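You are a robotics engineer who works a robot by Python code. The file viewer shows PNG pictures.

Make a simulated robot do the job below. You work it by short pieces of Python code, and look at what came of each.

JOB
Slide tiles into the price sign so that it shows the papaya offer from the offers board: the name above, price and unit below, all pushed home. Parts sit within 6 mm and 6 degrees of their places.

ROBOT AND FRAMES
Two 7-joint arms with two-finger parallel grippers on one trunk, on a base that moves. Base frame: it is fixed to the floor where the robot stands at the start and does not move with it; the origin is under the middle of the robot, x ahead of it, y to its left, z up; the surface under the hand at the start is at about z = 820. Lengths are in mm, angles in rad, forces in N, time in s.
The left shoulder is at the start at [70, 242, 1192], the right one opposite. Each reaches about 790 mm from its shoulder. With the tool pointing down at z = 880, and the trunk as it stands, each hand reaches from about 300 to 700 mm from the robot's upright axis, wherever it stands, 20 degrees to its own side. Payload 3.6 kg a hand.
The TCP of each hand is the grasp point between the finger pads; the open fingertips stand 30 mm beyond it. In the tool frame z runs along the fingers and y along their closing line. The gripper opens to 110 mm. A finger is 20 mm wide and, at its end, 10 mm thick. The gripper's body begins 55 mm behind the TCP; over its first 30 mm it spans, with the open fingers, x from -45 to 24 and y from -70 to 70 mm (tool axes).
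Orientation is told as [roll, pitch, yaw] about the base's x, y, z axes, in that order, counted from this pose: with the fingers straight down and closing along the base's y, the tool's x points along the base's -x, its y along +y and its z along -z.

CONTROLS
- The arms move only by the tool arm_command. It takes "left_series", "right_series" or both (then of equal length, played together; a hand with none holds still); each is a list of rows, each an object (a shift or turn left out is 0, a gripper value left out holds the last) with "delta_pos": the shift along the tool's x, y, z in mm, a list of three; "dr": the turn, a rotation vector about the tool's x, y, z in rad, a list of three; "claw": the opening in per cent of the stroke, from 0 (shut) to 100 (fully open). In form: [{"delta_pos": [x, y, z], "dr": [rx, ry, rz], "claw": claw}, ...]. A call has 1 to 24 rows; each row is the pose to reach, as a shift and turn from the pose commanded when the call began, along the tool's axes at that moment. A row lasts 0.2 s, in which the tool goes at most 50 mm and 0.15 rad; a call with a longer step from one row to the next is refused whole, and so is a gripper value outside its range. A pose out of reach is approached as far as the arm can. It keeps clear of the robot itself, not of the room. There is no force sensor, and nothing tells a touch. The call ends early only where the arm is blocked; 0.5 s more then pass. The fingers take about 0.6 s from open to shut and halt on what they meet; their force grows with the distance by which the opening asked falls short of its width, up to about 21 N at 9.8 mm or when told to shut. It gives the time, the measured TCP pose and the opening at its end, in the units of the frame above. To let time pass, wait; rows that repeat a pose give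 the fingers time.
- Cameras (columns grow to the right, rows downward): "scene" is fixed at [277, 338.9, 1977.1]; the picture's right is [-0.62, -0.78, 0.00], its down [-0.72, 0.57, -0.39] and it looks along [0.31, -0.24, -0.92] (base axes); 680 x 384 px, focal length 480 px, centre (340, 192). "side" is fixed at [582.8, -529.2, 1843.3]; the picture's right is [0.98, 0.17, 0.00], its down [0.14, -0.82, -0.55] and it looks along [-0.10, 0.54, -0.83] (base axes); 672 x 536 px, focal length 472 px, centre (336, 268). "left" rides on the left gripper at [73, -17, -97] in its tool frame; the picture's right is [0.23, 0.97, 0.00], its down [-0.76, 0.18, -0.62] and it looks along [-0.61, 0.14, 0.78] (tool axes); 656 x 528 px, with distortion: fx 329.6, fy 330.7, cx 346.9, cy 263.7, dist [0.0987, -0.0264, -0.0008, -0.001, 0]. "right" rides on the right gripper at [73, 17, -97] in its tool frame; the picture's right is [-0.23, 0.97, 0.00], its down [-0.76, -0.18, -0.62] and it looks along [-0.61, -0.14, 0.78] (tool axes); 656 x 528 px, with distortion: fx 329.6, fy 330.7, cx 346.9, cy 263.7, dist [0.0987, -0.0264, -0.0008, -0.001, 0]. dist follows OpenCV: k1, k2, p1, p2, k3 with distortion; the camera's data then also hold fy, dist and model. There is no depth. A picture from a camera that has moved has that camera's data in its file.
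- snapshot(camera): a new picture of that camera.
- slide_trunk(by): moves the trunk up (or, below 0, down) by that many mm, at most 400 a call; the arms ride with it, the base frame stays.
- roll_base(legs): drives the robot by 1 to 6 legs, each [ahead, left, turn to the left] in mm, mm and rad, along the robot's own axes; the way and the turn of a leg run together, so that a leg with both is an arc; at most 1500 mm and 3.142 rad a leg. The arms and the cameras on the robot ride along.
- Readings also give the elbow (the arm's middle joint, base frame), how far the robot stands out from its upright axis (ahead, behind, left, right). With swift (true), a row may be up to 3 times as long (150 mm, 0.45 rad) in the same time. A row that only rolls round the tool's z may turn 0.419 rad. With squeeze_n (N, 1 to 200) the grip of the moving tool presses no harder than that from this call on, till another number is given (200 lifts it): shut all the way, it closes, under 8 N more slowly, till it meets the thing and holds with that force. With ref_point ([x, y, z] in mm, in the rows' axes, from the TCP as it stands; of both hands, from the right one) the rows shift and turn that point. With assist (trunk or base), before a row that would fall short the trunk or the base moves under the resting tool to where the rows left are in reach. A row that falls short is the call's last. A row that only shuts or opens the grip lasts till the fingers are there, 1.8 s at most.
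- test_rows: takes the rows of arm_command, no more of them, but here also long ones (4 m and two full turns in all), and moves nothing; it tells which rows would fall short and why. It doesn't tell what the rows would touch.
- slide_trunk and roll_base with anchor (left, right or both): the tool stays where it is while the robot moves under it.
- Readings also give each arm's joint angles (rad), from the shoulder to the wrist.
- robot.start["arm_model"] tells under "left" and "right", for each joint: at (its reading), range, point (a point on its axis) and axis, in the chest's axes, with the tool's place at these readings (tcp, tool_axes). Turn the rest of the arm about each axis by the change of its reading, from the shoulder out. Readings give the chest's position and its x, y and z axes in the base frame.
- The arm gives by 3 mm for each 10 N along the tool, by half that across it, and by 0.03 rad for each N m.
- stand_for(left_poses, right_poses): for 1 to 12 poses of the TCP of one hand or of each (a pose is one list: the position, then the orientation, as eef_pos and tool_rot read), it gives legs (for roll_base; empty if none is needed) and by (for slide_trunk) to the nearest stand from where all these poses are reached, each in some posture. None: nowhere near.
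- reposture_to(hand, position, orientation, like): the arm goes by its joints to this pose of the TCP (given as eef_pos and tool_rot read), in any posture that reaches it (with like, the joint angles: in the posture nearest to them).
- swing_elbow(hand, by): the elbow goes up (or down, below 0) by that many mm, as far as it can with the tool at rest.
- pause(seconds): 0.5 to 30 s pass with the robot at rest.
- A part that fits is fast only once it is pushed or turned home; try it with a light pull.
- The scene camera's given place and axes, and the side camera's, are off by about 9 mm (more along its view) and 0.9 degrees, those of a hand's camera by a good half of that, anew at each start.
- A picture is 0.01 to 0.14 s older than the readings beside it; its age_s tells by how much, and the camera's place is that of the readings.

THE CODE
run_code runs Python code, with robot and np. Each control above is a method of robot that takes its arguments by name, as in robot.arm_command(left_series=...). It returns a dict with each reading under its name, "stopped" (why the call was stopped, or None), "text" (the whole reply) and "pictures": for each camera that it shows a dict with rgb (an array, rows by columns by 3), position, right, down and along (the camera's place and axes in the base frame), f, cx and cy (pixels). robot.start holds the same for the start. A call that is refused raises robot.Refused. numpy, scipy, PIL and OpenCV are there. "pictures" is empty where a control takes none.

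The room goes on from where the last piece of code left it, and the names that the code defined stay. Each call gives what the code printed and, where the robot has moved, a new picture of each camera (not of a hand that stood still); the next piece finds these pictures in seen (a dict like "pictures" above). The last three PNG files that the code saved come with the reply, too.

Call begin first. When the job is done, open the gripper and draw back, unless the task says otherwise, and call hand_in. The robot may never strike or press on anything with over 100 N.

Request:
begin()

```text
The code runs in /workdir/runs/start0.
clock: 0.0
left_eef_pos: [470.7, 108.7, 1227.2]
left_tool_rot: [0.001, 0.001, 0.002]
left_finger_gap: 110.1
left_joint angles: [2.347, 0.431, -1.749, 1.513, 2.859, -2.108, 1.791]
left_elbow: [311.5, 347.6, 1363.2]
right_eef_pos: [330.1, -246.3, 1265.9]
right_tool_rot: [-0.001, 0.001, 0.0]
right_finger_gap: 110.1
right_joint angles: [2.429, 0.967, -1.475, 2.018, -1.916, 2.592, -2.976]
right_elbow: [220.3, -481.5, 1324.3]
trunk travel left (down, up): [-308.0, 455.0]
robot x, y, heading: [3.7, 0.8, -0.001]
stands out: [525.0, 270.0, 416.0, 548.0]
chest position: [51.0, -0.4, 1196.1]
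chest axes: [[0.99, 0.0, -0.141], [0.0, 1.0, 0.0001], [0.141, -0.0001, 0.99]]
at 0 s; pictures: scene, right, left, side
```

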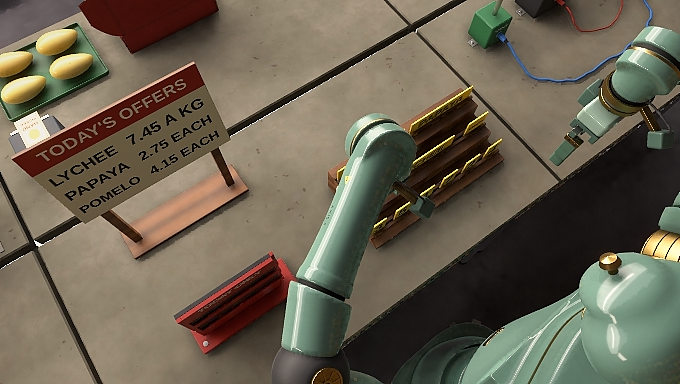

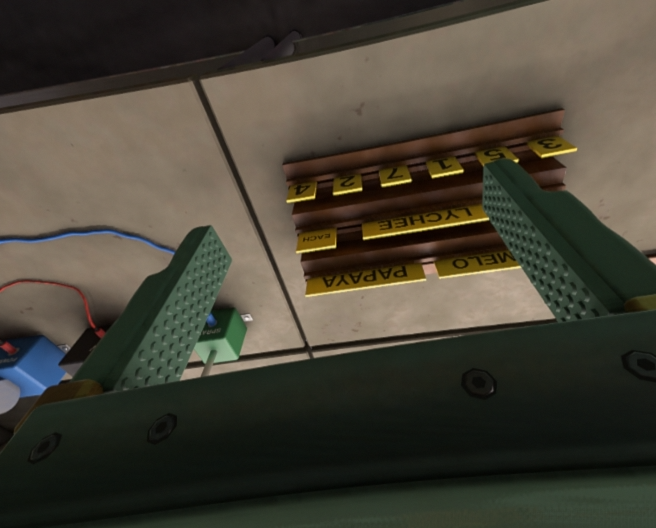

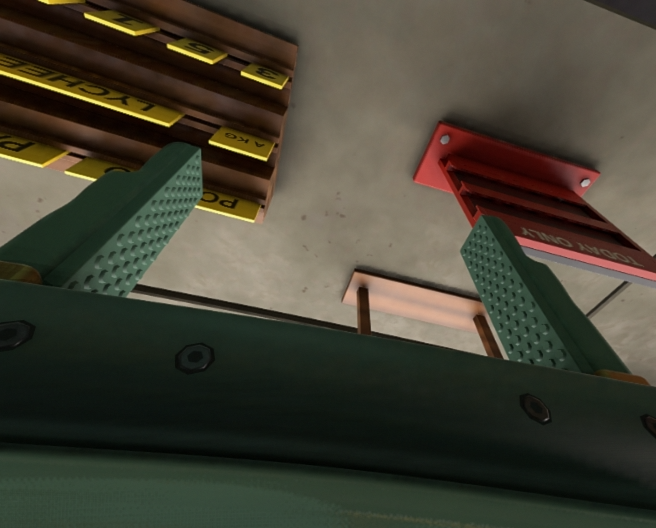

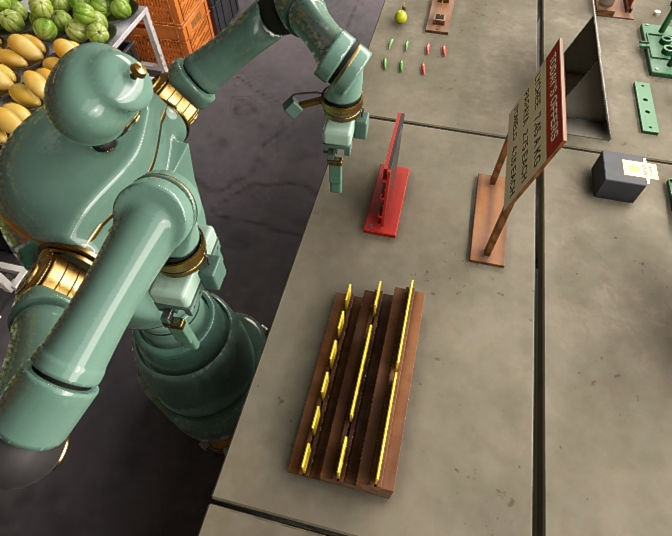

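```python
import os, cv2
from PIL import Image
print(os.getcwd())
print(robot.start.keys())
P=robot.start['pictures']
for k,v in P.items():
    print(k,{a:(b if a!='rgb' else b.shape) for a,b in v.items()})
print(robot.start['arm_model'])
def crop(p,box,s,name):
    im=Image.fromarray(np.asarray(p['rgb']).astype(np.uint8)).crop(box)
    im=im.resize((int(im.width*s),int(im.height*s)),Image.LANCZOS); im.save(name)
crop(P['scene'],(150,230,330,370),6,'a.png')
crop(P['side'],(330,90,450,260),6,'b.png')
crop(P['left'],(400,100,656,300),4,'c.png')
```

```text
/workdir/runs/start0
dict_keys(['stopped', 'text', 'clock', 'left_eef_pos', 'left_tool_rot', 'left_finger_gap', 'left_joint angles', 'left_elbow', 'right_eef_pos', 'right_tool_rot', 'right_finger_gap', 'right_joint angles', 'right_elbow', 'trunk travel left (down, up)', 'robot x, y, heading', 'stands out', 'chest position', 'chest axes', 'pictures', 'arm_model'])
scene {'position': array([ 277. ,  338.9, 1977.1]), 'right': array([-0.6236, -0.7817,  0.    ]), 'down': array([-0.7194,  0.5739, -0.3913]), 'along': array([ 0.3059, -0.2441, -0.9202]), 'f': 479.5, 'cx': 340.0, 'cy': 192.0, 'age_s': 0.133, 'rgb': (384, 680, 3)}
right {'position': array([ 256.4, -230.6, 1361.8]), 'right': array([ 2.272e-01,  9.738e-01, -5.000e-04]), 'down': array([ 0.7612, -0.1773,  0.6237]), 'along': array([ 0.6073, -0.1421, -0.7816]), 'f': 329.6, 'cx': 346.9, 'cy': 263.7, 'fy': 330.7, 'dist': array([ 0.0987, -0.0264, -0.0008, -0.001 ,  0.    ]), 'model': 'radial', 'age_s': 0.111, 'rgb': (528, 656, 3)}
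left {'position': array([ 396.9,   92.3, 1323.3]), 'right': array([-2.279e-01,  9.737e-01, -1.000e-04]), 'down': array([0.7614, 0.1782, 0.6234]), 'along': array([ 0.607 ,  0.142 , -0.7819]), 'f': 329.6, 'cx': 346.9, 'cy': 263.7, 'fy': 330.7, 'dist': array([ 0.0987, -0.0264, -0.0008, -0.001 ,  0.    ]), 'model': 'radial', 'age_s': 0.11, 'rgb': (528, 656, 3)}
side {'position': array([ 582.8, -529.2, 1843.3]), 'right': array([0.9849, 0.1733, 0.    ]), 'down': array([ 0.1447, -0.8222, -0.5506]), 'along': array([-0.0954,  0.5422, -0.8348]), 'f': 472.2, 'cx': 336.0, 'cy': 268.0, 'age_s': 0.133, 'rgb': (536, 672, 3)}
{'left': {'at': [2.34694, 0.43197, -1.74812, 1.51303, 2.85902, -2.10783, 1.79018], 'range': [[-1.15192, 2.96706], [-0.40143, 2.56563], [-2.56563, 2.56563], [0.03491, 2.51327], [-2.86234, 2.86234], [-2.86234, 2.86234], [-3.00197, 3.00197]], 'point': [[19.4, 173.8, 0.2], [19.4, 241.8, 0.2], [80.0, 281.0, 59.8], [233.7, 346.4, 203.5], [293.7, 280.0, 240.2], [382.7, 110.0, 279.2], [390.4, 110.0, 224.8]], 'axis': [[0.0, -1.0, 0.0001], [-0.7009, 0.0001, 0.7133], [-0.6478, -0.4186, -0.6365], [0.6372, 0.1602, -0.7539], [-0.4543, 0.8682, -0.1995], [-0.9074, 0.1877, 0.376], [-0.141, 0.0, 0.99]], 'slides': [False, False, False, False, False, False, False], 'tcp': [409.5, 110.0, 91.1], 'tool_axes': [[-0.99, -0.0009, -0.141], [-0.0009, 1.0, -0.0001], [0.141, 0.0, -0.99]]}, 'right': {'at': [2.4302, 0.96604, -1.47515, 2.01743, -1.91707, 2.59199, -2.97648], 'range': [[-1.15192, 2.96706], [-0.40143, 2.56563], [-2.56563, 2.56563], [0.03491, 2.51327], [-2.86234, 2.86234], [-2.86234, 2.86234], [-3.00197, 3.00197]], 'point': [[19.4, -173.6, 0.2], [19.4, -241.6, 0.2], [54.1, -318.6, 40.6], [148.6, -481.8, 154.6], [187.8, -416.5, 214.1], [238.0, -246.9, 298.2], [245.8, -246.9, 243.8]], 'axis':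 [[0.0, -1.0, 0.0001], [0.7578, -0.0001, -0.6525], [0.371, -0.8226, 0.4309], [-0.8056, -0.0542, 0.59], [0.2564, 0.8658, 0.4297], [-0.0701, 0.8542, -0.5153], [0.1411, 0.0, -0.99]], 'slides': [False, False, False, False, False, False, False], 'tcp': [264.8, -246.9, 110.1], 'tool_axes': [[-0.99, 0.0002, -0.1411], [0.0002, 1.0, 0.0], [0.1411, 0.0, -0.99]]}}
at 0 s; pictures: a.png, b.png, c.png
```

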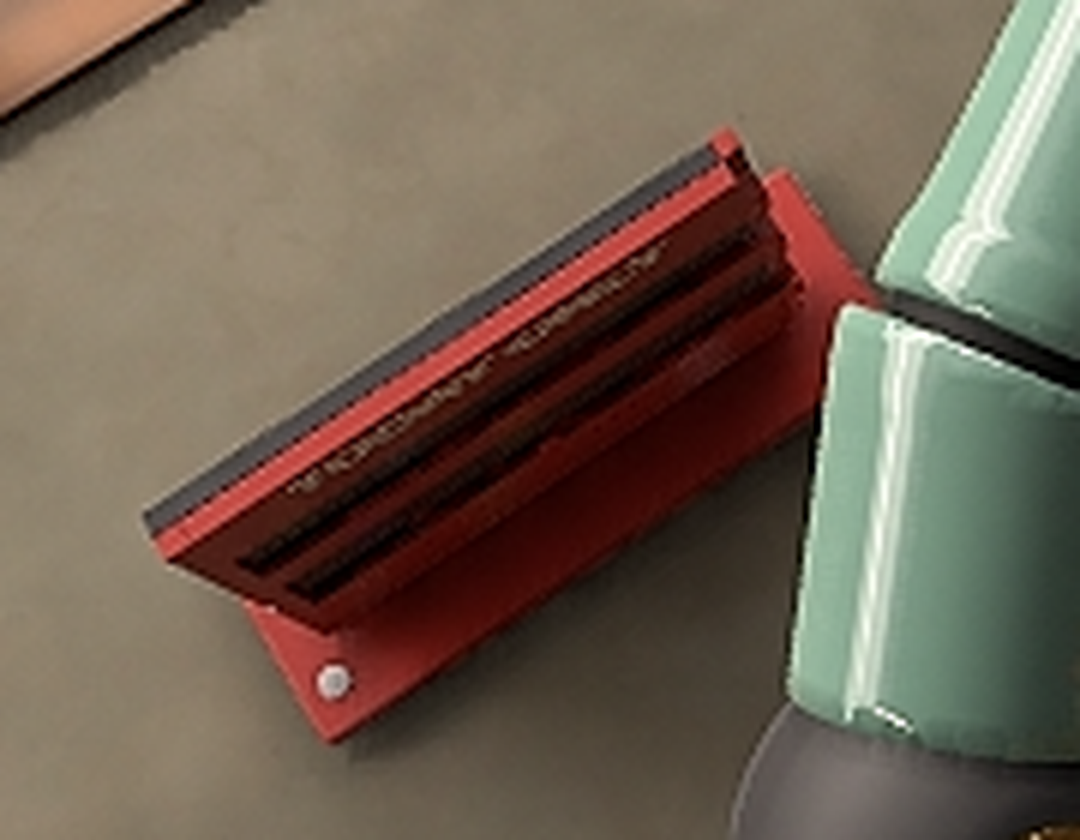

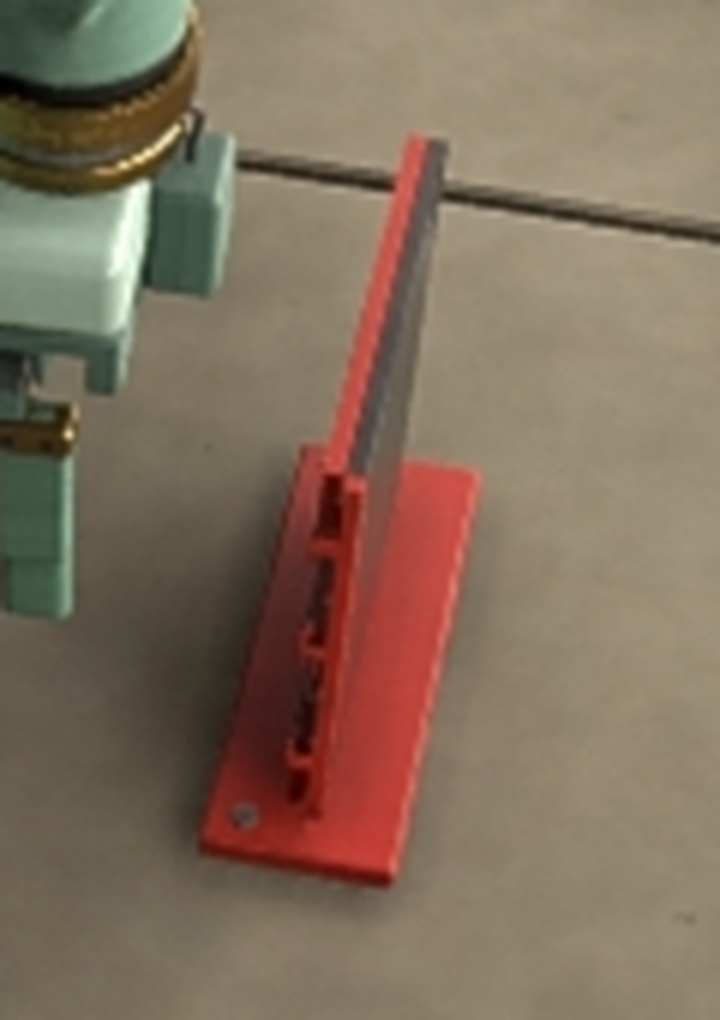

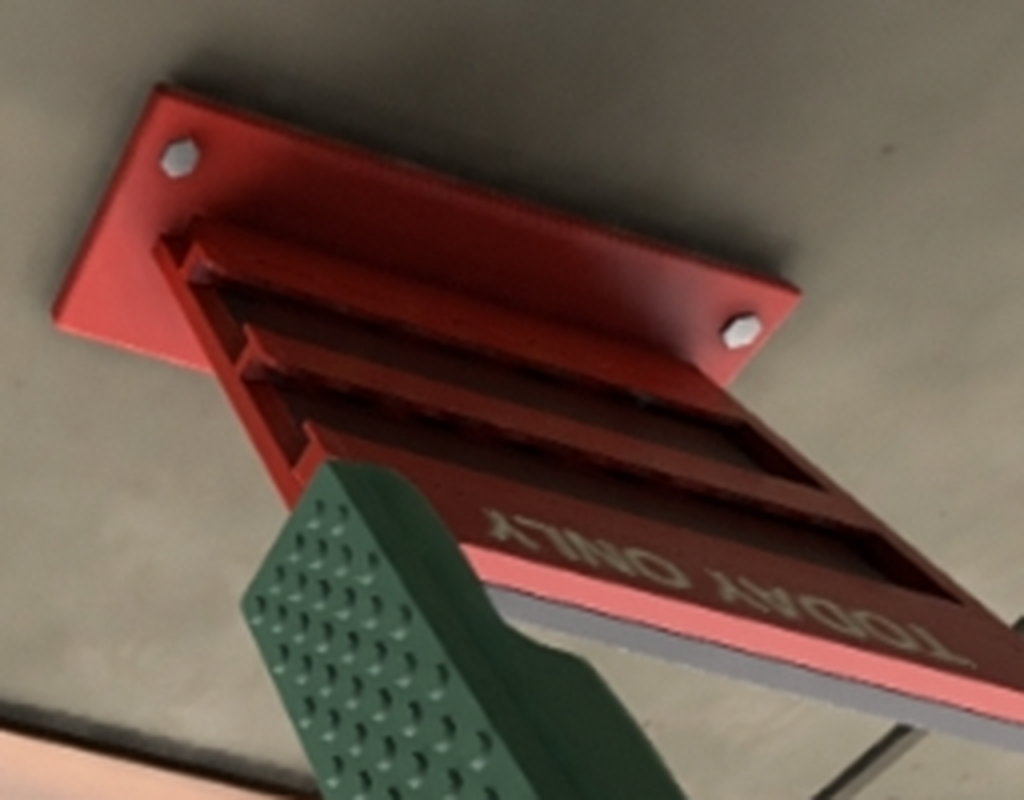

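```python
from scipy.spatial.transform import Rotation as Rot
from scipy.optimize import least_squares
np.set_printoptions(precision=2,suppress=True,linewidth=150)
R0=np.diag([-1.,1,-1])
def rpy2R(r): return Rot.from_euler('xyz',r).as_matrix()@R0
def R2rpy(R): return Rot.from_matrix(R@R0).as_euler('xyz')
def camK(p):
    return np.array([[p['f'],0,p['cx']],[0,p.get('fy',p['f']),p['cy']],[0,0,1.]]), np.array(p.get('dist',np.zeros(5)),float)
def camR(p):
    M=np.array([p['right'],p['down'],p['along']],float).T
    u,s,vt=np.linalg.svd(M); return u@vt
def ray(p,uv):
    K,d=camK(p)
    x=cv2.undistortPointsIter(np.array([[uv]],float),K,d,None,None,(cv2.TERM_CRITERIA_COUNT|cv2.TERM_CRITERIA_EPS,50,1e-9))[0,0]
    v=camR(p)@np.array([x[0],x[1],1.]); return np.array(p['position'],float), v/np.linalg.norm(v)
def proj(p,X):
    K,d=camK(p); X=np.atleast_2d(np.array(X,float))
    Xc=(X-np.array(p['position']))@camR(p)
    uv,_=cv2.projectPoints(Xc,np.zeros(3),np.zeros(3),K,d); return uv[:,0,:]
def onz(p,uv,z):
    o,v=ray(p,uv); return o+v*(z-o[2])/v[2]
def onplane(p,uv,P0,n):
    o,v=ray(p,uv); n=np.array(n,float); return o+v*((np.array(P0)-o)@n)/(v@n)
def tri(*obs):
    A=np.zeros((3,3));b=np.zeros(3);rs=[ray(p,uv) for p,uv in obs]
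    for o,v in rs:
        M=np.eye(3)-np.outer(v,v);A+=M;b+=M@o
    X=np.linalg.solve(A,b)
    return X,np.array([np.linalg.norm(np.cross(X-o,v)) for o,v in rs])
S0=P
sc,sd,L,Rr=P['scene'],P['side'],P['left'],P['right']
print('base front-right',tri((sd,(330+200/6,90+848/6)),(L,(400+160/4,100+88/4))))
print('base front-left',tri((sc,(150+330/6,230+738/6)),(L,(400+800/4,100+293/4)),(sd,(330+303/6,90+447/6))))
print('base back-right',tri((sc,(150+780/6,230+170/6)),(L,(400+53/4,100+322/4)),(sd,(330+393/6,90+878/6))))
print('top left front',tri((sc,(150+168/6,230+560/6)),(sd,(330+407/6,90+135/6))))
print('top right front',tri((sc,(150+735/6,230+178/6)),(sd,(330+327/6,90+472/6))))
for nm,uv in dict(fl=(336,293),fr=(288,471),br=(391,496),bl=(424,292)).items(): print(nm,onz(sd,uv,825))
print('tile 3', tri((L,(266,75)),(Rr,(552,146))))
print('tile 5', tri((L,(197,50)),(Rr,(497,156))))
print('board',onz(sd,(470,263),825),onz(sd,(478,174),825))
crop(P['side'],(270,260,450,510),4,'a.png')
crop(P['right'],(270,90,600,320),3.5,'b.png')
crop(P['scene'],(0,50,260,260),4,'c.png')
```

```text
base front-right (array([512.38, 258.86, 822.24]), array([8.21, 8.21]))
base front-left (array([533.19, 524.09, 822.93]), array([6.96, 7.93, 1.71]))
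base back-right (array([606.39, 257.17, 821.13]), array([ 8.12, 11.87,  5.48]))
top left front (array([ 566.98,  500.11, 1039.28]), array([1.69, 1.69]))
top right front (array([ 556.1 ,  287.84, 1042.33]), array([0.88, 0.88]))
fl [479.38  58.59 825.  ]
fr [ 456.1  -366.54  825.  ]
br [ 665.3  -376.15  825.  ]
bl [695.5   99.56 825.  ]
tile 3 (array([494.18,  16.86, 870.99]), array([0.53, 0.53]))
tile 5 (array([488.66, -57.96, 873.77]), array([0.33, 0.33]))
board [807.04 207.97 825.  ] [824.26 535.17 825.  ]
at 0 s; pictures: a.png, b.png, c.png
```

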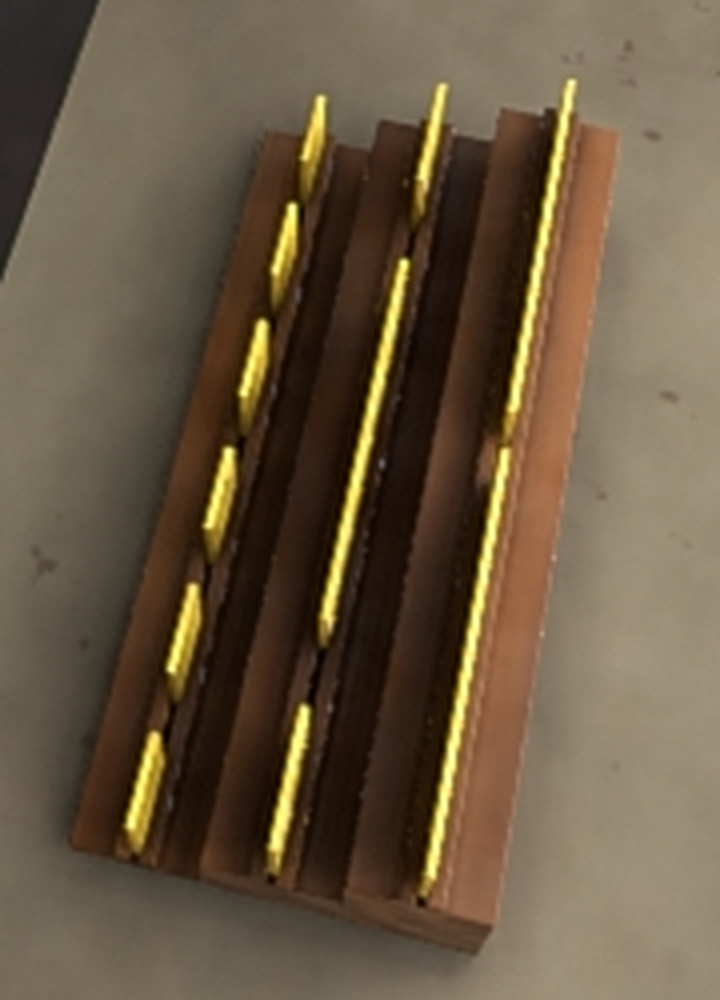

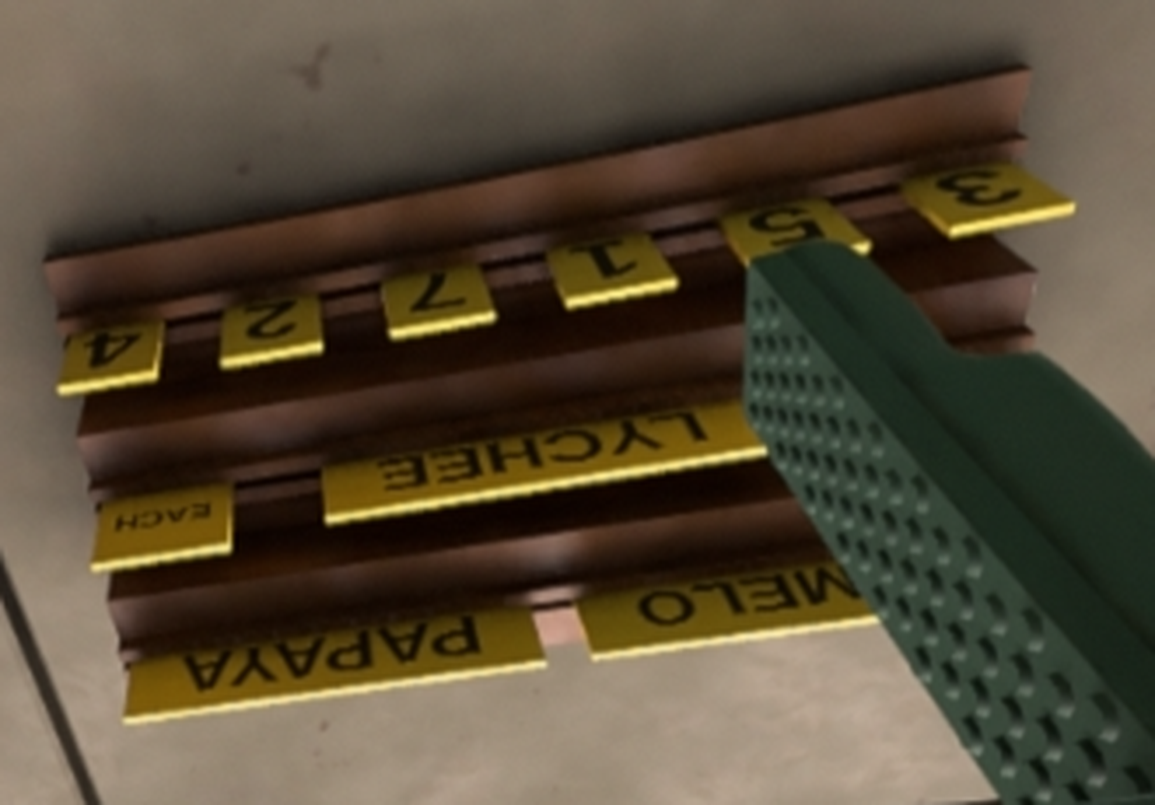

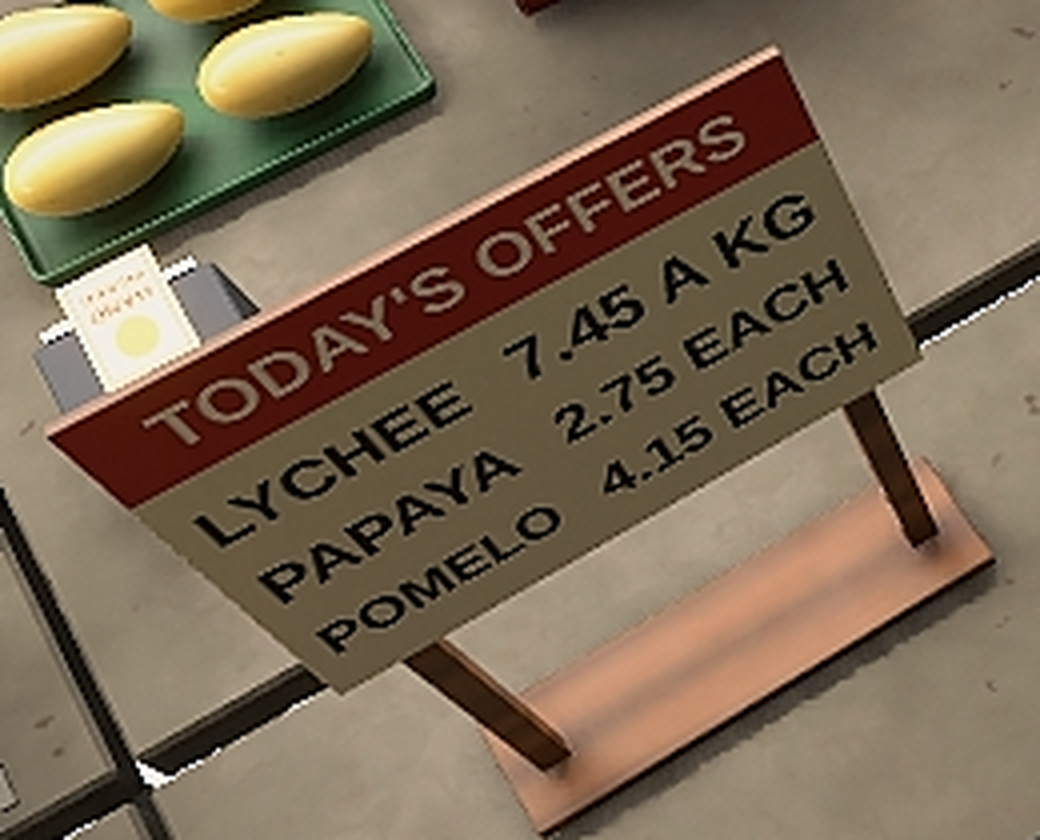

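```python
last=robot.start
CMD={h:(np.array(last[h+'_eef_pos'],float),rpy2R(last[h+'_tool_rot'])) for h in ('left','right')}
def meas(h,r=None):
    r=r or last
    return np.array(r[h+'_eef_pos'],float),rpy2R(r[h+'_tool_rot'])
def mkrows(h,wps,step=40,astep=0.12,start=None):
    p0,Q0=start or CMD[h]; p,Q=p0,Q0; rows=[]
    for wp in wps:
        p1=np.array(wp[0],float); Q1=wp[1] if wp[1] is not None else Q
        rv=Rot.from_matrix(Q.T@Q1).as_rotvec()
        n=max(1,int(np.ceil(max(np.linalg.norm(p1-p)/step,np.linalg.norm(rv)/astep)-1e-9)))
        for i in range(1,n+1):
            pi=p+(p1-p)*i/n; Qi=Q@Rot.from_rotvec(rv*i/n).as_matrix()
            rows.append((pi,Qi))
        p,Q=p1,Q1
    return rows
def rel(start,poses,claw=None):
    p0,Q0=start; out=[]
    for p,Q in poses:
        d={'delta_pos':(Q0.T@(p-p0)).tolist(),'dr':Rot.from_matrix(Q0.T@Q).as_rotvec().tolist()}
        if claw is not None: d['claw']=float(claw)
        out.append(d)
    return out
def report(h):
    p,Q=meas(h); pc,Qc=CMD[h]
    print(h,'t=%.1f'%last['clock'],'pos',p,'err',p-pc,'roterr(deg)',np.degrees(Rot.from_matrix(Q@Qc.T).as_rotvec()),'gap',last[h+'_finger_gap'],'stopped',last['stopped'])
def go(h,wps,claw=None,step=40,astep=0.12,quiet=False,**kw):
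    global last
    poses=mkrows(h,wps,step,astep)
    for i in range(0,len(poses),24):
        ch=poses[i:i+24]
        last=robot.arm_command(**{h+'_series':rel(CMD[h],ch,claw)},**kw)
        CMD[h]=ch[-1]
        if last['stopped']:
            print('STOPPED',last['text']); report(h); CMD[h]=meas(h); raise RuntimeError('stopped')
    if not quiet: report(h)
    return last
def grip(h,c,**kw):
    global last
    last=robot.arm_command(**{h+'_series':[{'claw':float(c)}]},**kw); report(h)
def test(h,wps):
    poses=[(np.array(w[0],float),w[1]) for w in wps]
    r=robot.test_rows(**{h+'_series':rel(CMD[h],poses)}); print(r['text']); return r
SH={}
def snap(cam,name=None):
    r=robot.snapshot(camera=cam); p=r['pictures'][cam]
    if name: SH[name]=p
    return p
Ql=rpy2R([0,-np.radians(50),0])
test('left',[([440,330,1150],rpy2R([0,-0.4,0])),([450,340,1010],Ql)])
```

```text
every row is in reach
at 0 s; pictures: scene, side
```

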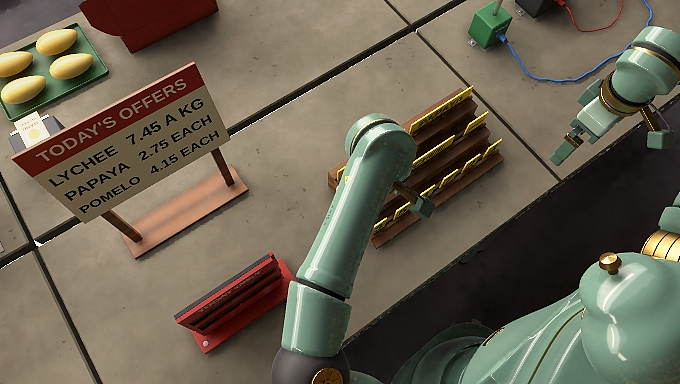

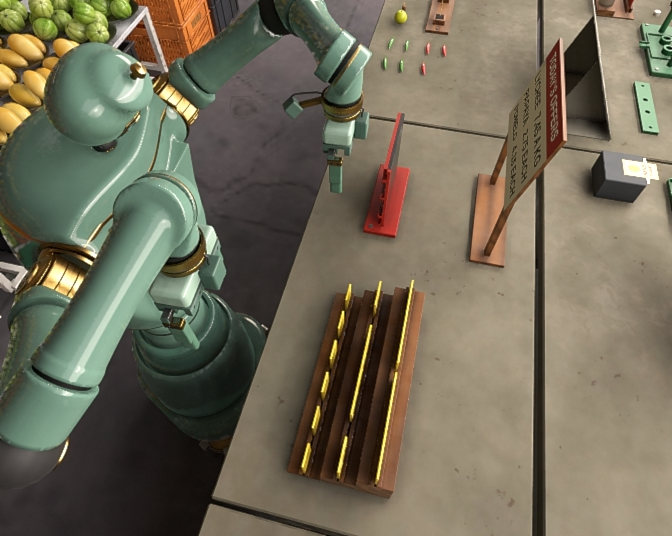

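```python
go('left',[([440,330,1150],rpy2R([0,-0.4,0])),([450,360,1010],Ql)])
print(last['text'])
p=snap('left','L1')
def show(p,name,s=2,rot=True,box=None,gamma=1.0):
    a=np.asarray(p['rgb']).astype(float)
    a=(255*(a/255)**gamma).astype(np.uint8)
    im=Image.fromarray(a)
    if box: im=im.crop(box)
    im=im.resize((int(im.width*s),int(im.height*s)),Image.BICUBIC)
    if rot: im=im.rotate(180)
    im.save(name)
show(p,'a.png',gamma=0.6)
```

```text
left t=2.5 pos [ 448.9  358.6 1009.6] err [-1.1 -1.4 -0.4] roterr(deg) [ 0.11  0.04 -0.33] gap 110.1 stopped None
clock: 2.5
left_eef_pos: [448.9, 358.6, 1009.6]
left_tool_rot: [0.003, -0.872, -0.008]
left_finger_gap: 110.1
left_joint angles: [1.721, 1.581, -1.829, 2.421, 0.867, -1.082, 1.484]
left_elbow: [94.3, 552.6, 1184.3]
right_eef_pos: [330.0, -246.2, 1265.9]
right_tool_rot: [-0.001, 0.001, 0.0]
right_finger_gap: 110.1
right_joint angles: [2.429, 0.967, -1.475, 2.018, -1.916, 2.592, -2.976]
right_elbow: [222.0, -482.4, 1325.8]
left joints allow a turn about the tool's z of: [4.363, -1.396]
trunk travel left (down, up): [-308.0, 455.0]
robot x, y, heading: [3.7, 0.8, -0.001]
stands out: [478.0, 270.0, 620.0, 548.0]
chest position: [50.9, -0.2, 1196.1]
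chest axes: [[0.99, 0.0, -0.1409], [0.0, 1.0, -0.0001], [0.1409, 0.0001, 0.99]]
at 2 s; pictures: scene, left, side, a.png
```

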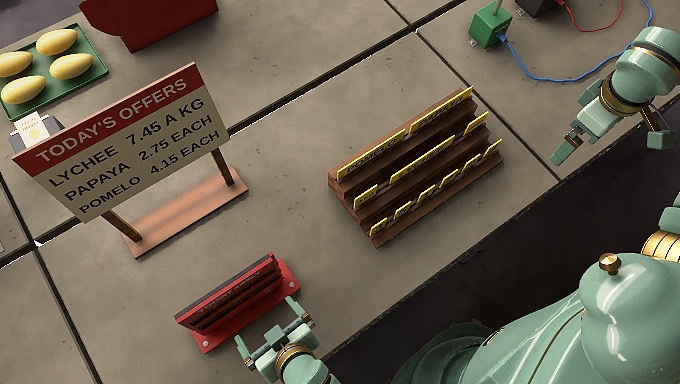

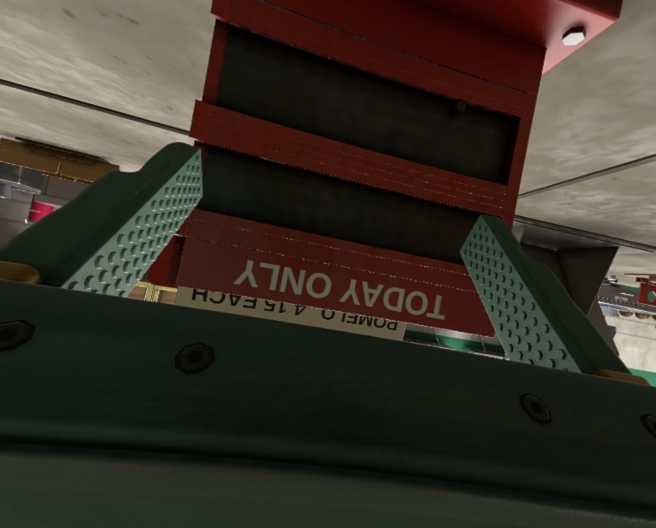

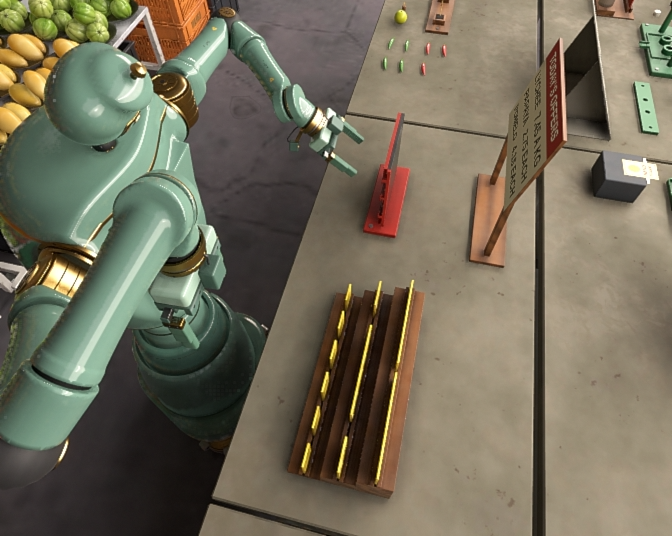

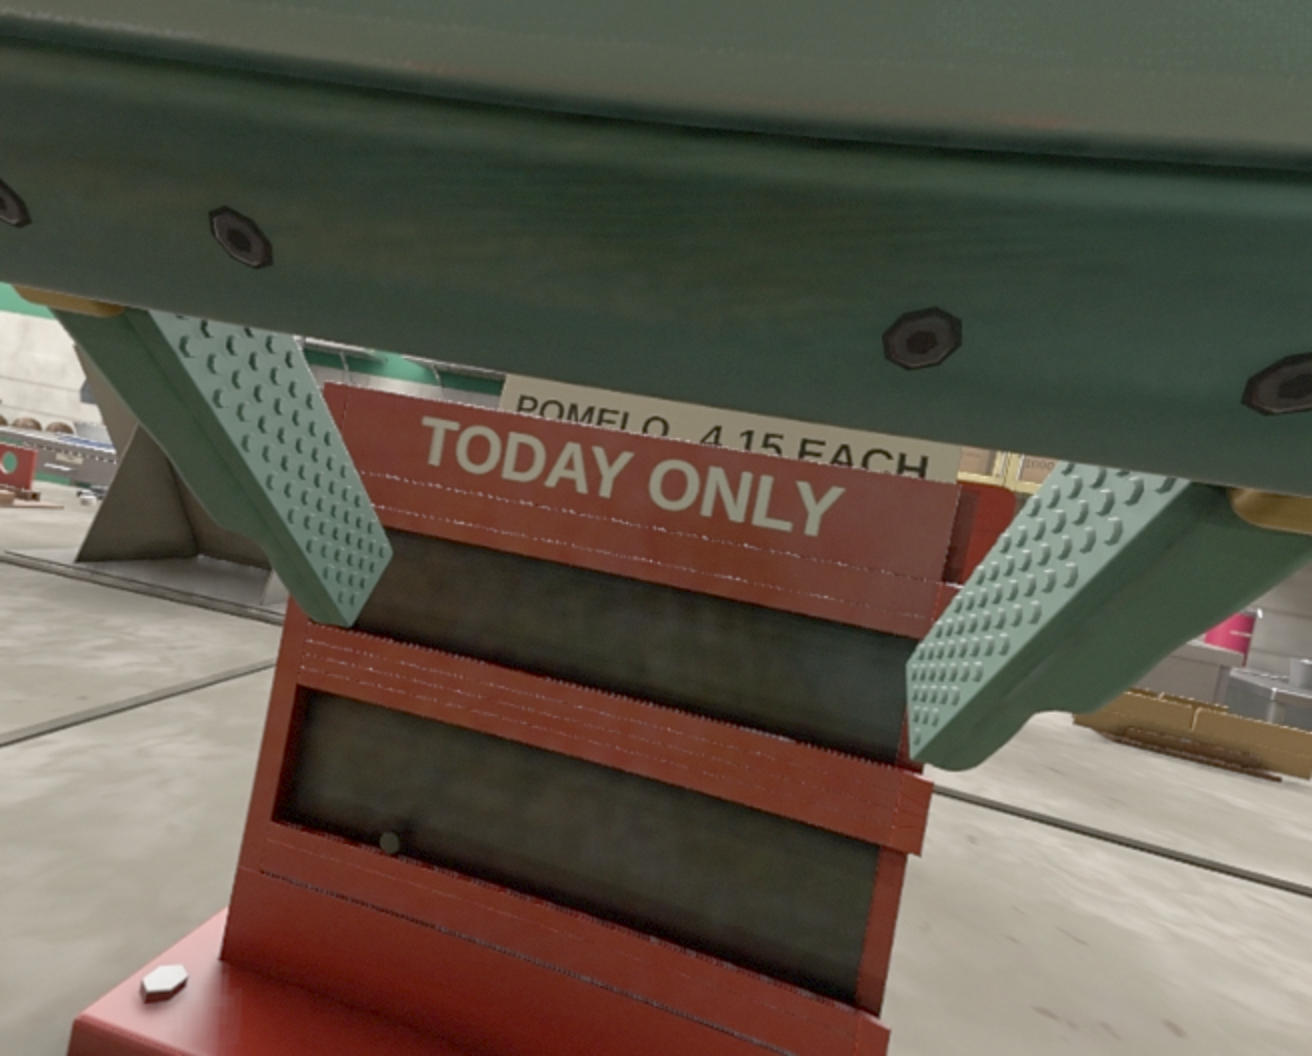

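```python
d2r=np.radians
w=[([470,270,975],rpy2R([0,-d2r(60),0]))]
test('left',w); go('left',w); p=snap('left','L2'); show(p,'a.png',gamma=0.6)
w=[([500,215,975],rpy2R([0,-d2r(55),d2r(35)]))]
test('left',w)
```

```text
every row is in reach
left t=3.6 pos [469.6 270.8 973.6] err [-0.4  0.8 -1.4] roterr(deg) [-0.14  0.18 -0.08] gap 110.1 stopped None
every row is in reach
at 4 s; pictures: scene, left, side, a.png
```

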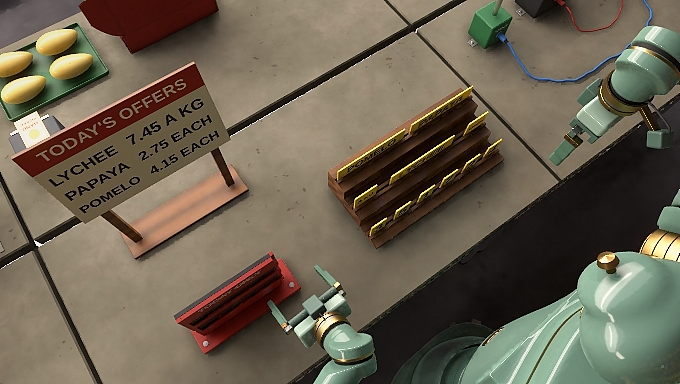

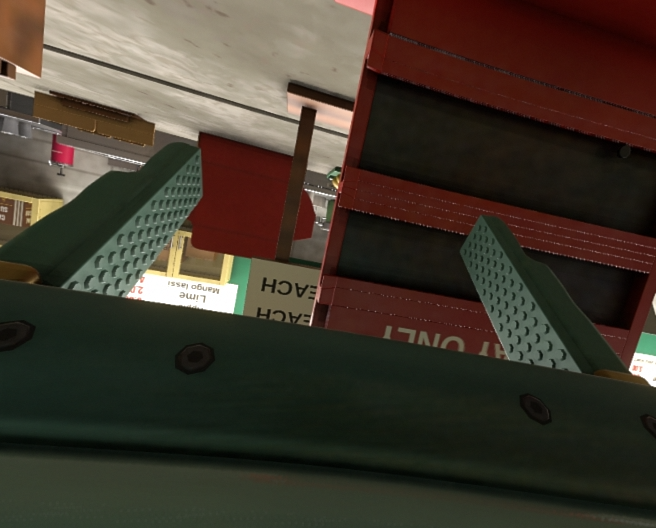

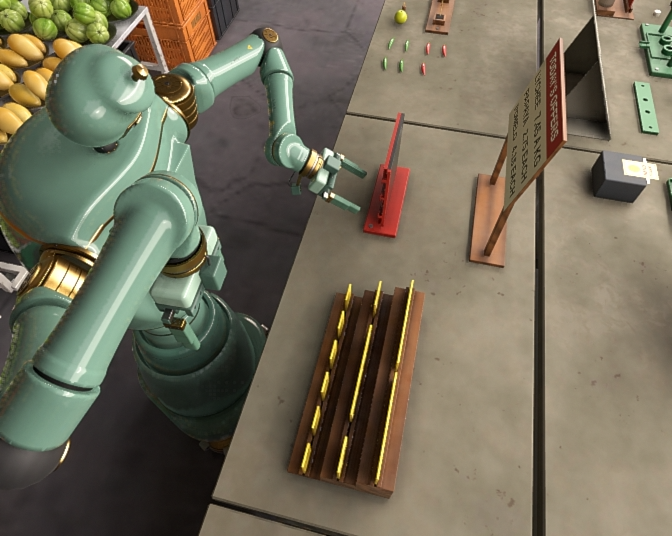

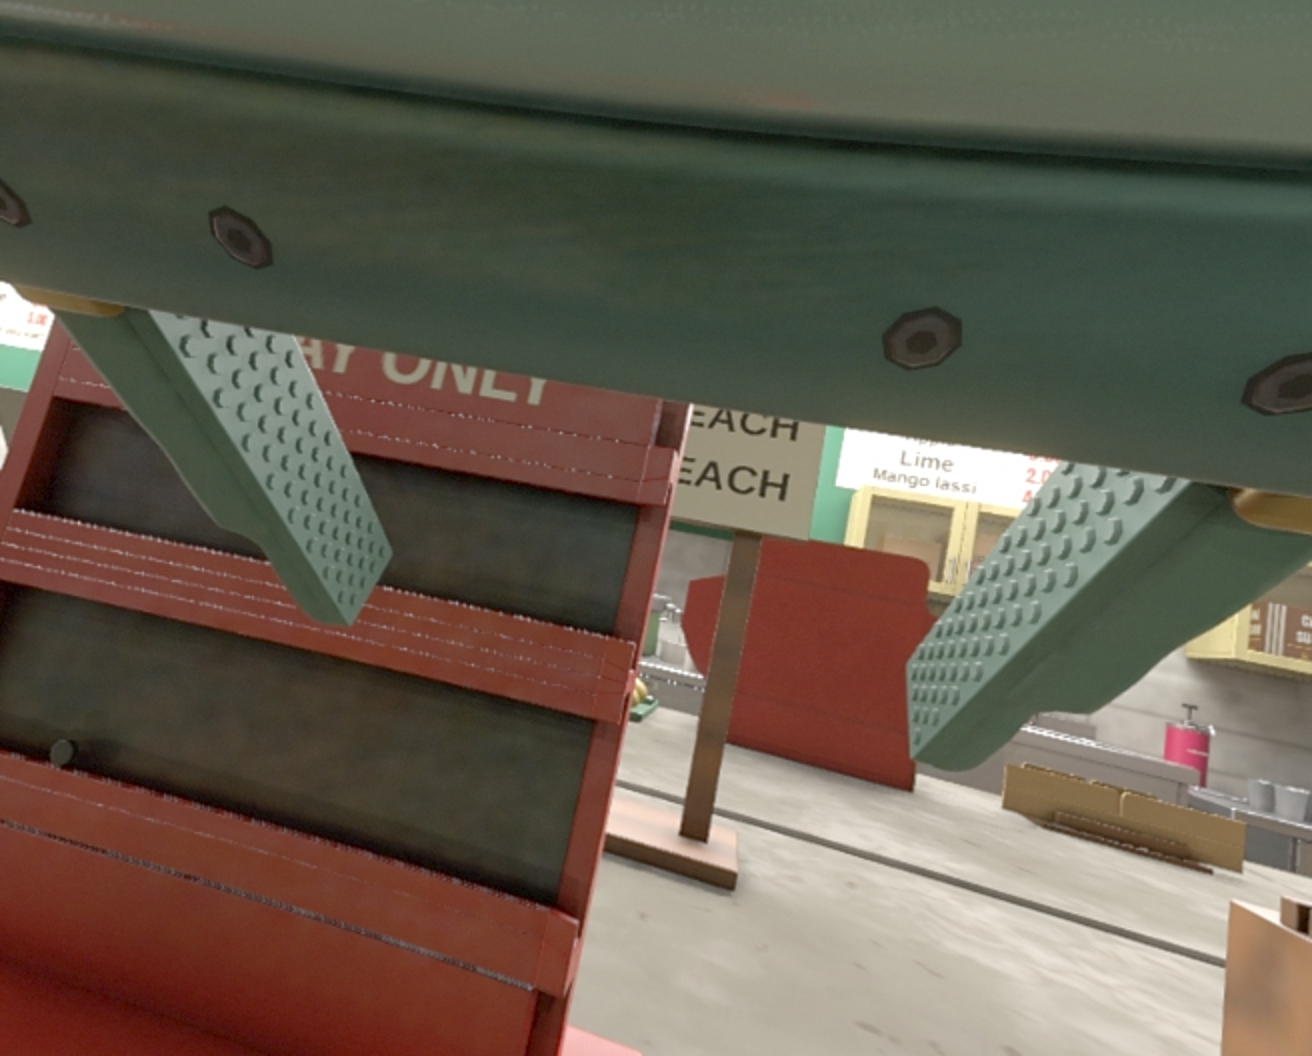

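```python
go('left',[([420,400,1010],rpy2R([0,-d2r(50),d2r(-25)]))]); p=snap('left','L3'); show(p,'a.png',gamma=0.6)
def Qw(tilt,yaw=0): return rpy2R([0,-d2r(tilt),d2r(90+yaw)])
test('right',[([450,-100,1200],rpy2R([0,-0.3,0.8])),([550,150,1080],Qw(40)),([555,200,960],Qw(40))])
print(robot.stand_for(right_poses=[[555,250,900,0,-d2r(40),d2r(90)],[630,-330,950,0,-d2r(40),d2r(90)],[480,-300,890,0,-d2r(40),d2r(90)]])['text'])
```

```text
left t=4.8 pos [ 418.2  398.1 1008.6] err [-1.8 -1.9 -1.4] roterr(deg) [-0.15 -0.14 -0.01] gap 110.1 stopped None
right hand would fall short: row 1, 2, 3 (row 1: joint 7 at its end (1 is at the shoulder); short by 67.0 mm and 0.297 rad; another posture of the arm reaches the last pose; with assist the robot looks for a place from which the rows are in reach)
legs: [[75.0, 0.0, 0.0], [0.0, 0.0, 0.262]]
by: -100.0
at 5 s; pictures: scene, left, side, a.png
```

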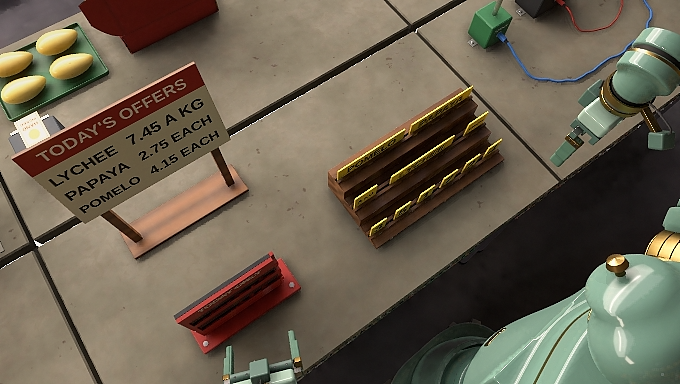

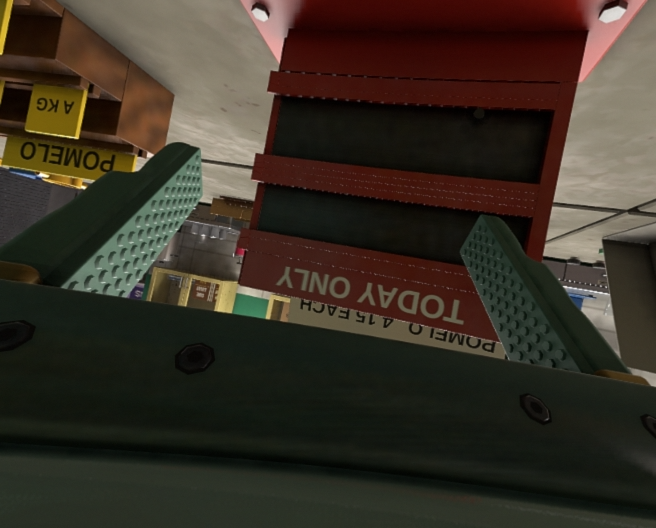

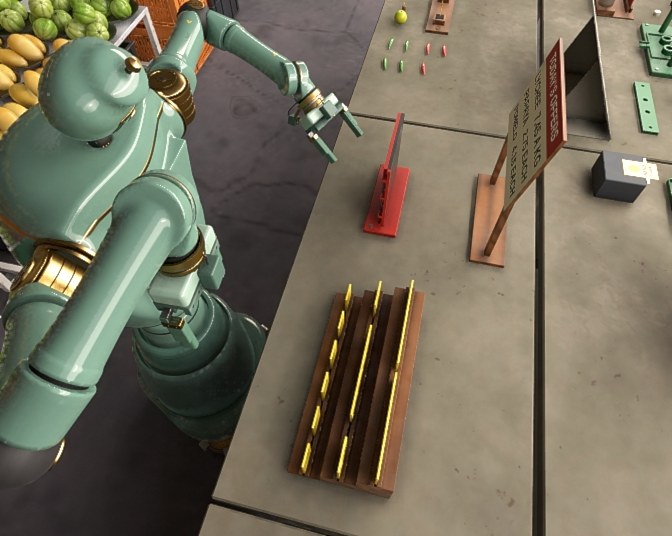

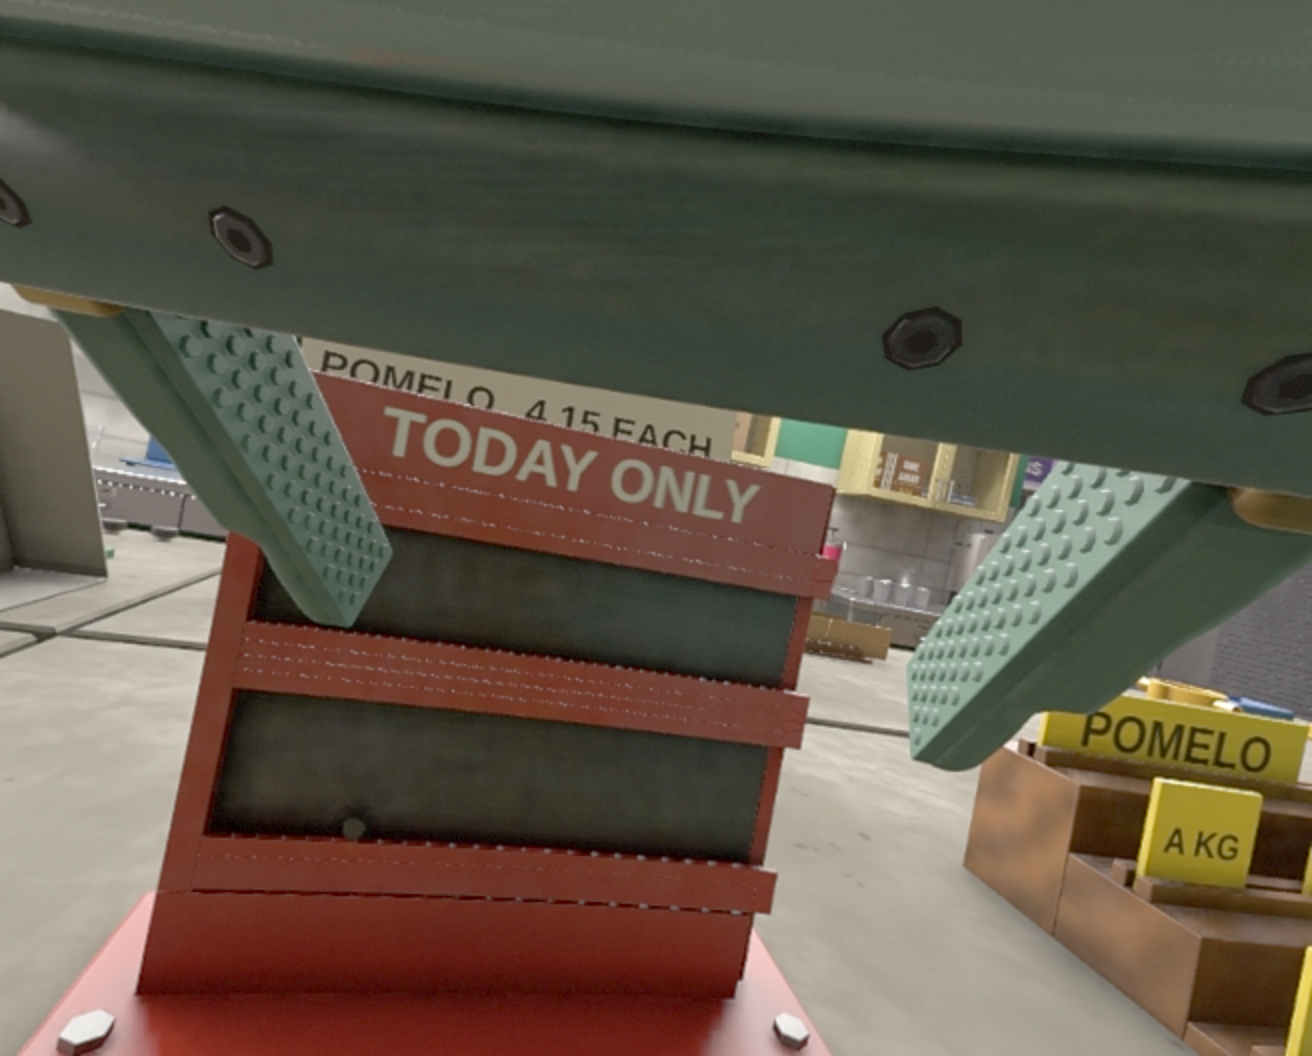

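```python
AM=robot.start['arm_model']
print(last['chest position'],last['chest axes'],last['trunk travel left (down, up)'])
def fk(h,q,chest=None,pts=False):
    m=AM[h]; T=np.eye(4); PT=[]
    for i in range(7):
        a=np.array(m['axis'][i]);a=a/np.linalg.norm(a);pt=np.array(m['point'][i])
        PT.append(T[:3,:3]@pt+T[:3,3])
        Rm=Rot.from_rotvec(a*(q[i]-m['at'][i])).as_matrix()
        A=np.eye(4);A[:3,:3]=Rm;A[:3,3]=pt-Rm@pt;T=T@A
    p=T[:3,:3]@np.array(m['tcp'])+T[:3,3]; Q=T[:3,:3]@np.array(m['tool_axes']).T
    cp,cR=chest or (np.array(last['chest position']),np.array(last['chest axes']).T)
    if pts: return np.array([cp+cR@x for x in PT])
    return cp+cR@p,cR@Q
print(fk('right',last['right_joint angles']),last['right_eef_pos'])
def ik(h,p,Q,q0,chest=None,w=0.5):
    rg=np.array(AM[h]['range']);mid=rg.mean(1);hw=(rg[:,1]-rg[:,0])/2
    def f(q):
        a,B=fk(h,q,chest)
        return np.r_[(a-p),300*Rot.from_matrix(B@Q.T).as_rotvec(),w*((q-mid)/hw)**3]
    s=least_squares(f,np.clip(q0,rg[:,0]+1e-3,rg[:,1]-1e-3),bounds=(rg[:,0],rg[:,1]),max_nfev=80)
    return s.x,np.linalg.norm(s.fun[:6])
rng=np.random.default_rng(0);rg=np.array(AM['right']['range'])
sols=[]
for i in range(24):
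    q,e=ik('right',np.array([550,-50,1050.]),Qw(40),rng.uniform(rg[:,0],rg[:,1]),w=3)
    if e<1 and not any(np.abs(q-s).max()<0.3 for s in sols): sols.append(q)
for q in sols:
    print('sol',q,'elbow',fk('right',q,pts=True)[3])
    for tp in ([555,270,900],[630,-330,950],[480,-300,890],[490,-70,890]):
        q2,e=ik('right',np.array(tp,float),Qw(40),q,w=3); print('   ',tp,q2,round(e,1),fk('right',q2,pts=True)[3])
```

```text
[47.7, -0.5, 1201.9] [[0.9909, -0.0001, -0.1345], [0.0001, 1.0, 0.0], [0.1345, 0.0, 0.9909]] [-308.0, 455.0]
(array([ 327.89, -247.67, 1266.11]), array([[-1., -0.,  0.],
       [-0.,  1.,  0.],
       [-0.,  0., -1.]])) [329.6, -246.5, 1265.4]
sol [ 1.61  0.54 -1.43  1.45 -1.57  1.31  2.01] elbow [ 348.05 -378.55 1175.59]
    [555, 270, 900] [ 1.39 -0.4  -1.57  0.5  -1.55  0.93  2.02] 43.2 [ 328.84  -93.38 1112.86]
    [630, -330, 950] [ 1.51  0.45 -1.47  0.21 -1.58  1.94  0.65] 5.9 [ 355.48 -352.14 1146.11]
    [480, -300, 890] [ 1.11  1.08 -1.26  1.5  -1.49  1.33  1.35] 0.0 [ 213.1  -504.9  1111.18]
    [490, -70, 890] [ 1.22  0.65 -1.41  1.62 -1.76  1.07  2.04] 0.0 [ 303.72 -409.16 1080.15]
sol [ 2.27  0.25 -2.57  1.45 -2.8  -0.84 -1.33] elbow [ 338.77 -304.85 1342.26]
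    [555, 270, 900] [ 1.69 -0.4  -2.46  0.7  -2.86 -0.63 -1.21] 64.3 [ 346.69 -103.3  1173.28]
    [630, -330, 950] [ 1.59  0.42 -2.32  0.2  -2.68 -1.88 -1.34] 6.0 [ 356.08 -351.14 1147.3 ]
    [480, -300, 890] [ 1.84  0.8  -2.57  1.25 -2.86 -1.13 -1.8 ] 42.9 [ 295.89 -456.04 1204.85]
    [490, -70, 890] [ 1.96  0.35 -2.57  1.61 -2.86 -0.43 -1.76] 4.7 [ 362.02 -334.57 1250.34]
sol [ 1.31  0.43 -0.94  1.45  2.11 -1.7  -0.19] elbow [ 343.62 -351.87 1101.44]
    [555, 270, 900] [ 1.38 -0.4  -1.57  0.5   2.08 -0.93 -0.63] 43.2 [ 328.8   -93.38 1112.75]
    [630, -330, 950] [ 1.42  0.37 -0.21  0.21  1.7  -2.12 -1.14] 6.0 [ 355.77 -350.49 1144.32]
    [480, -300, 890] [ 0.67  0.89 -0.53  1.5   2.2  -1.75 -0.79] 0.0 [ 195.36 -474.51 1033.  ]
    [490, -70, 890] [ 0.91  0.54 -0.93  1.62  1.82 -1.44 -0.41] 0.0 [ 274.01 -383.22 1011.28]
sol [ 1.   -0.11 -0.09  1.45  2.71  2.79  0.96] elbow [ 321.68 -205.19 1020.72]
    [555, 270, 900] [ 0.7  -0.4  -0.61  1.34  2.86  1.79  1.87] 146.0 [ 237.46 -104.84  975.22]
    [630, -330, 950] [1.5  0.26 1.36 0.2  1.75 2.16 0.37] 5.9 [ 356.76 -348.55 1145.76]
    [480, -300, 890] [0.57 0.31 0.24 1.5  2.81 2.86 0.36] 0.1 [ 216.97 -343.5   943.7 ]
    [490, -70, 890] [ 0.56 -0.19  0.04  1.62  2.66  2.56  0.81] 0.0 [ 219.73 -183.32  932.25]
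at 5 s; pictures: none, as the robot has not moved
```

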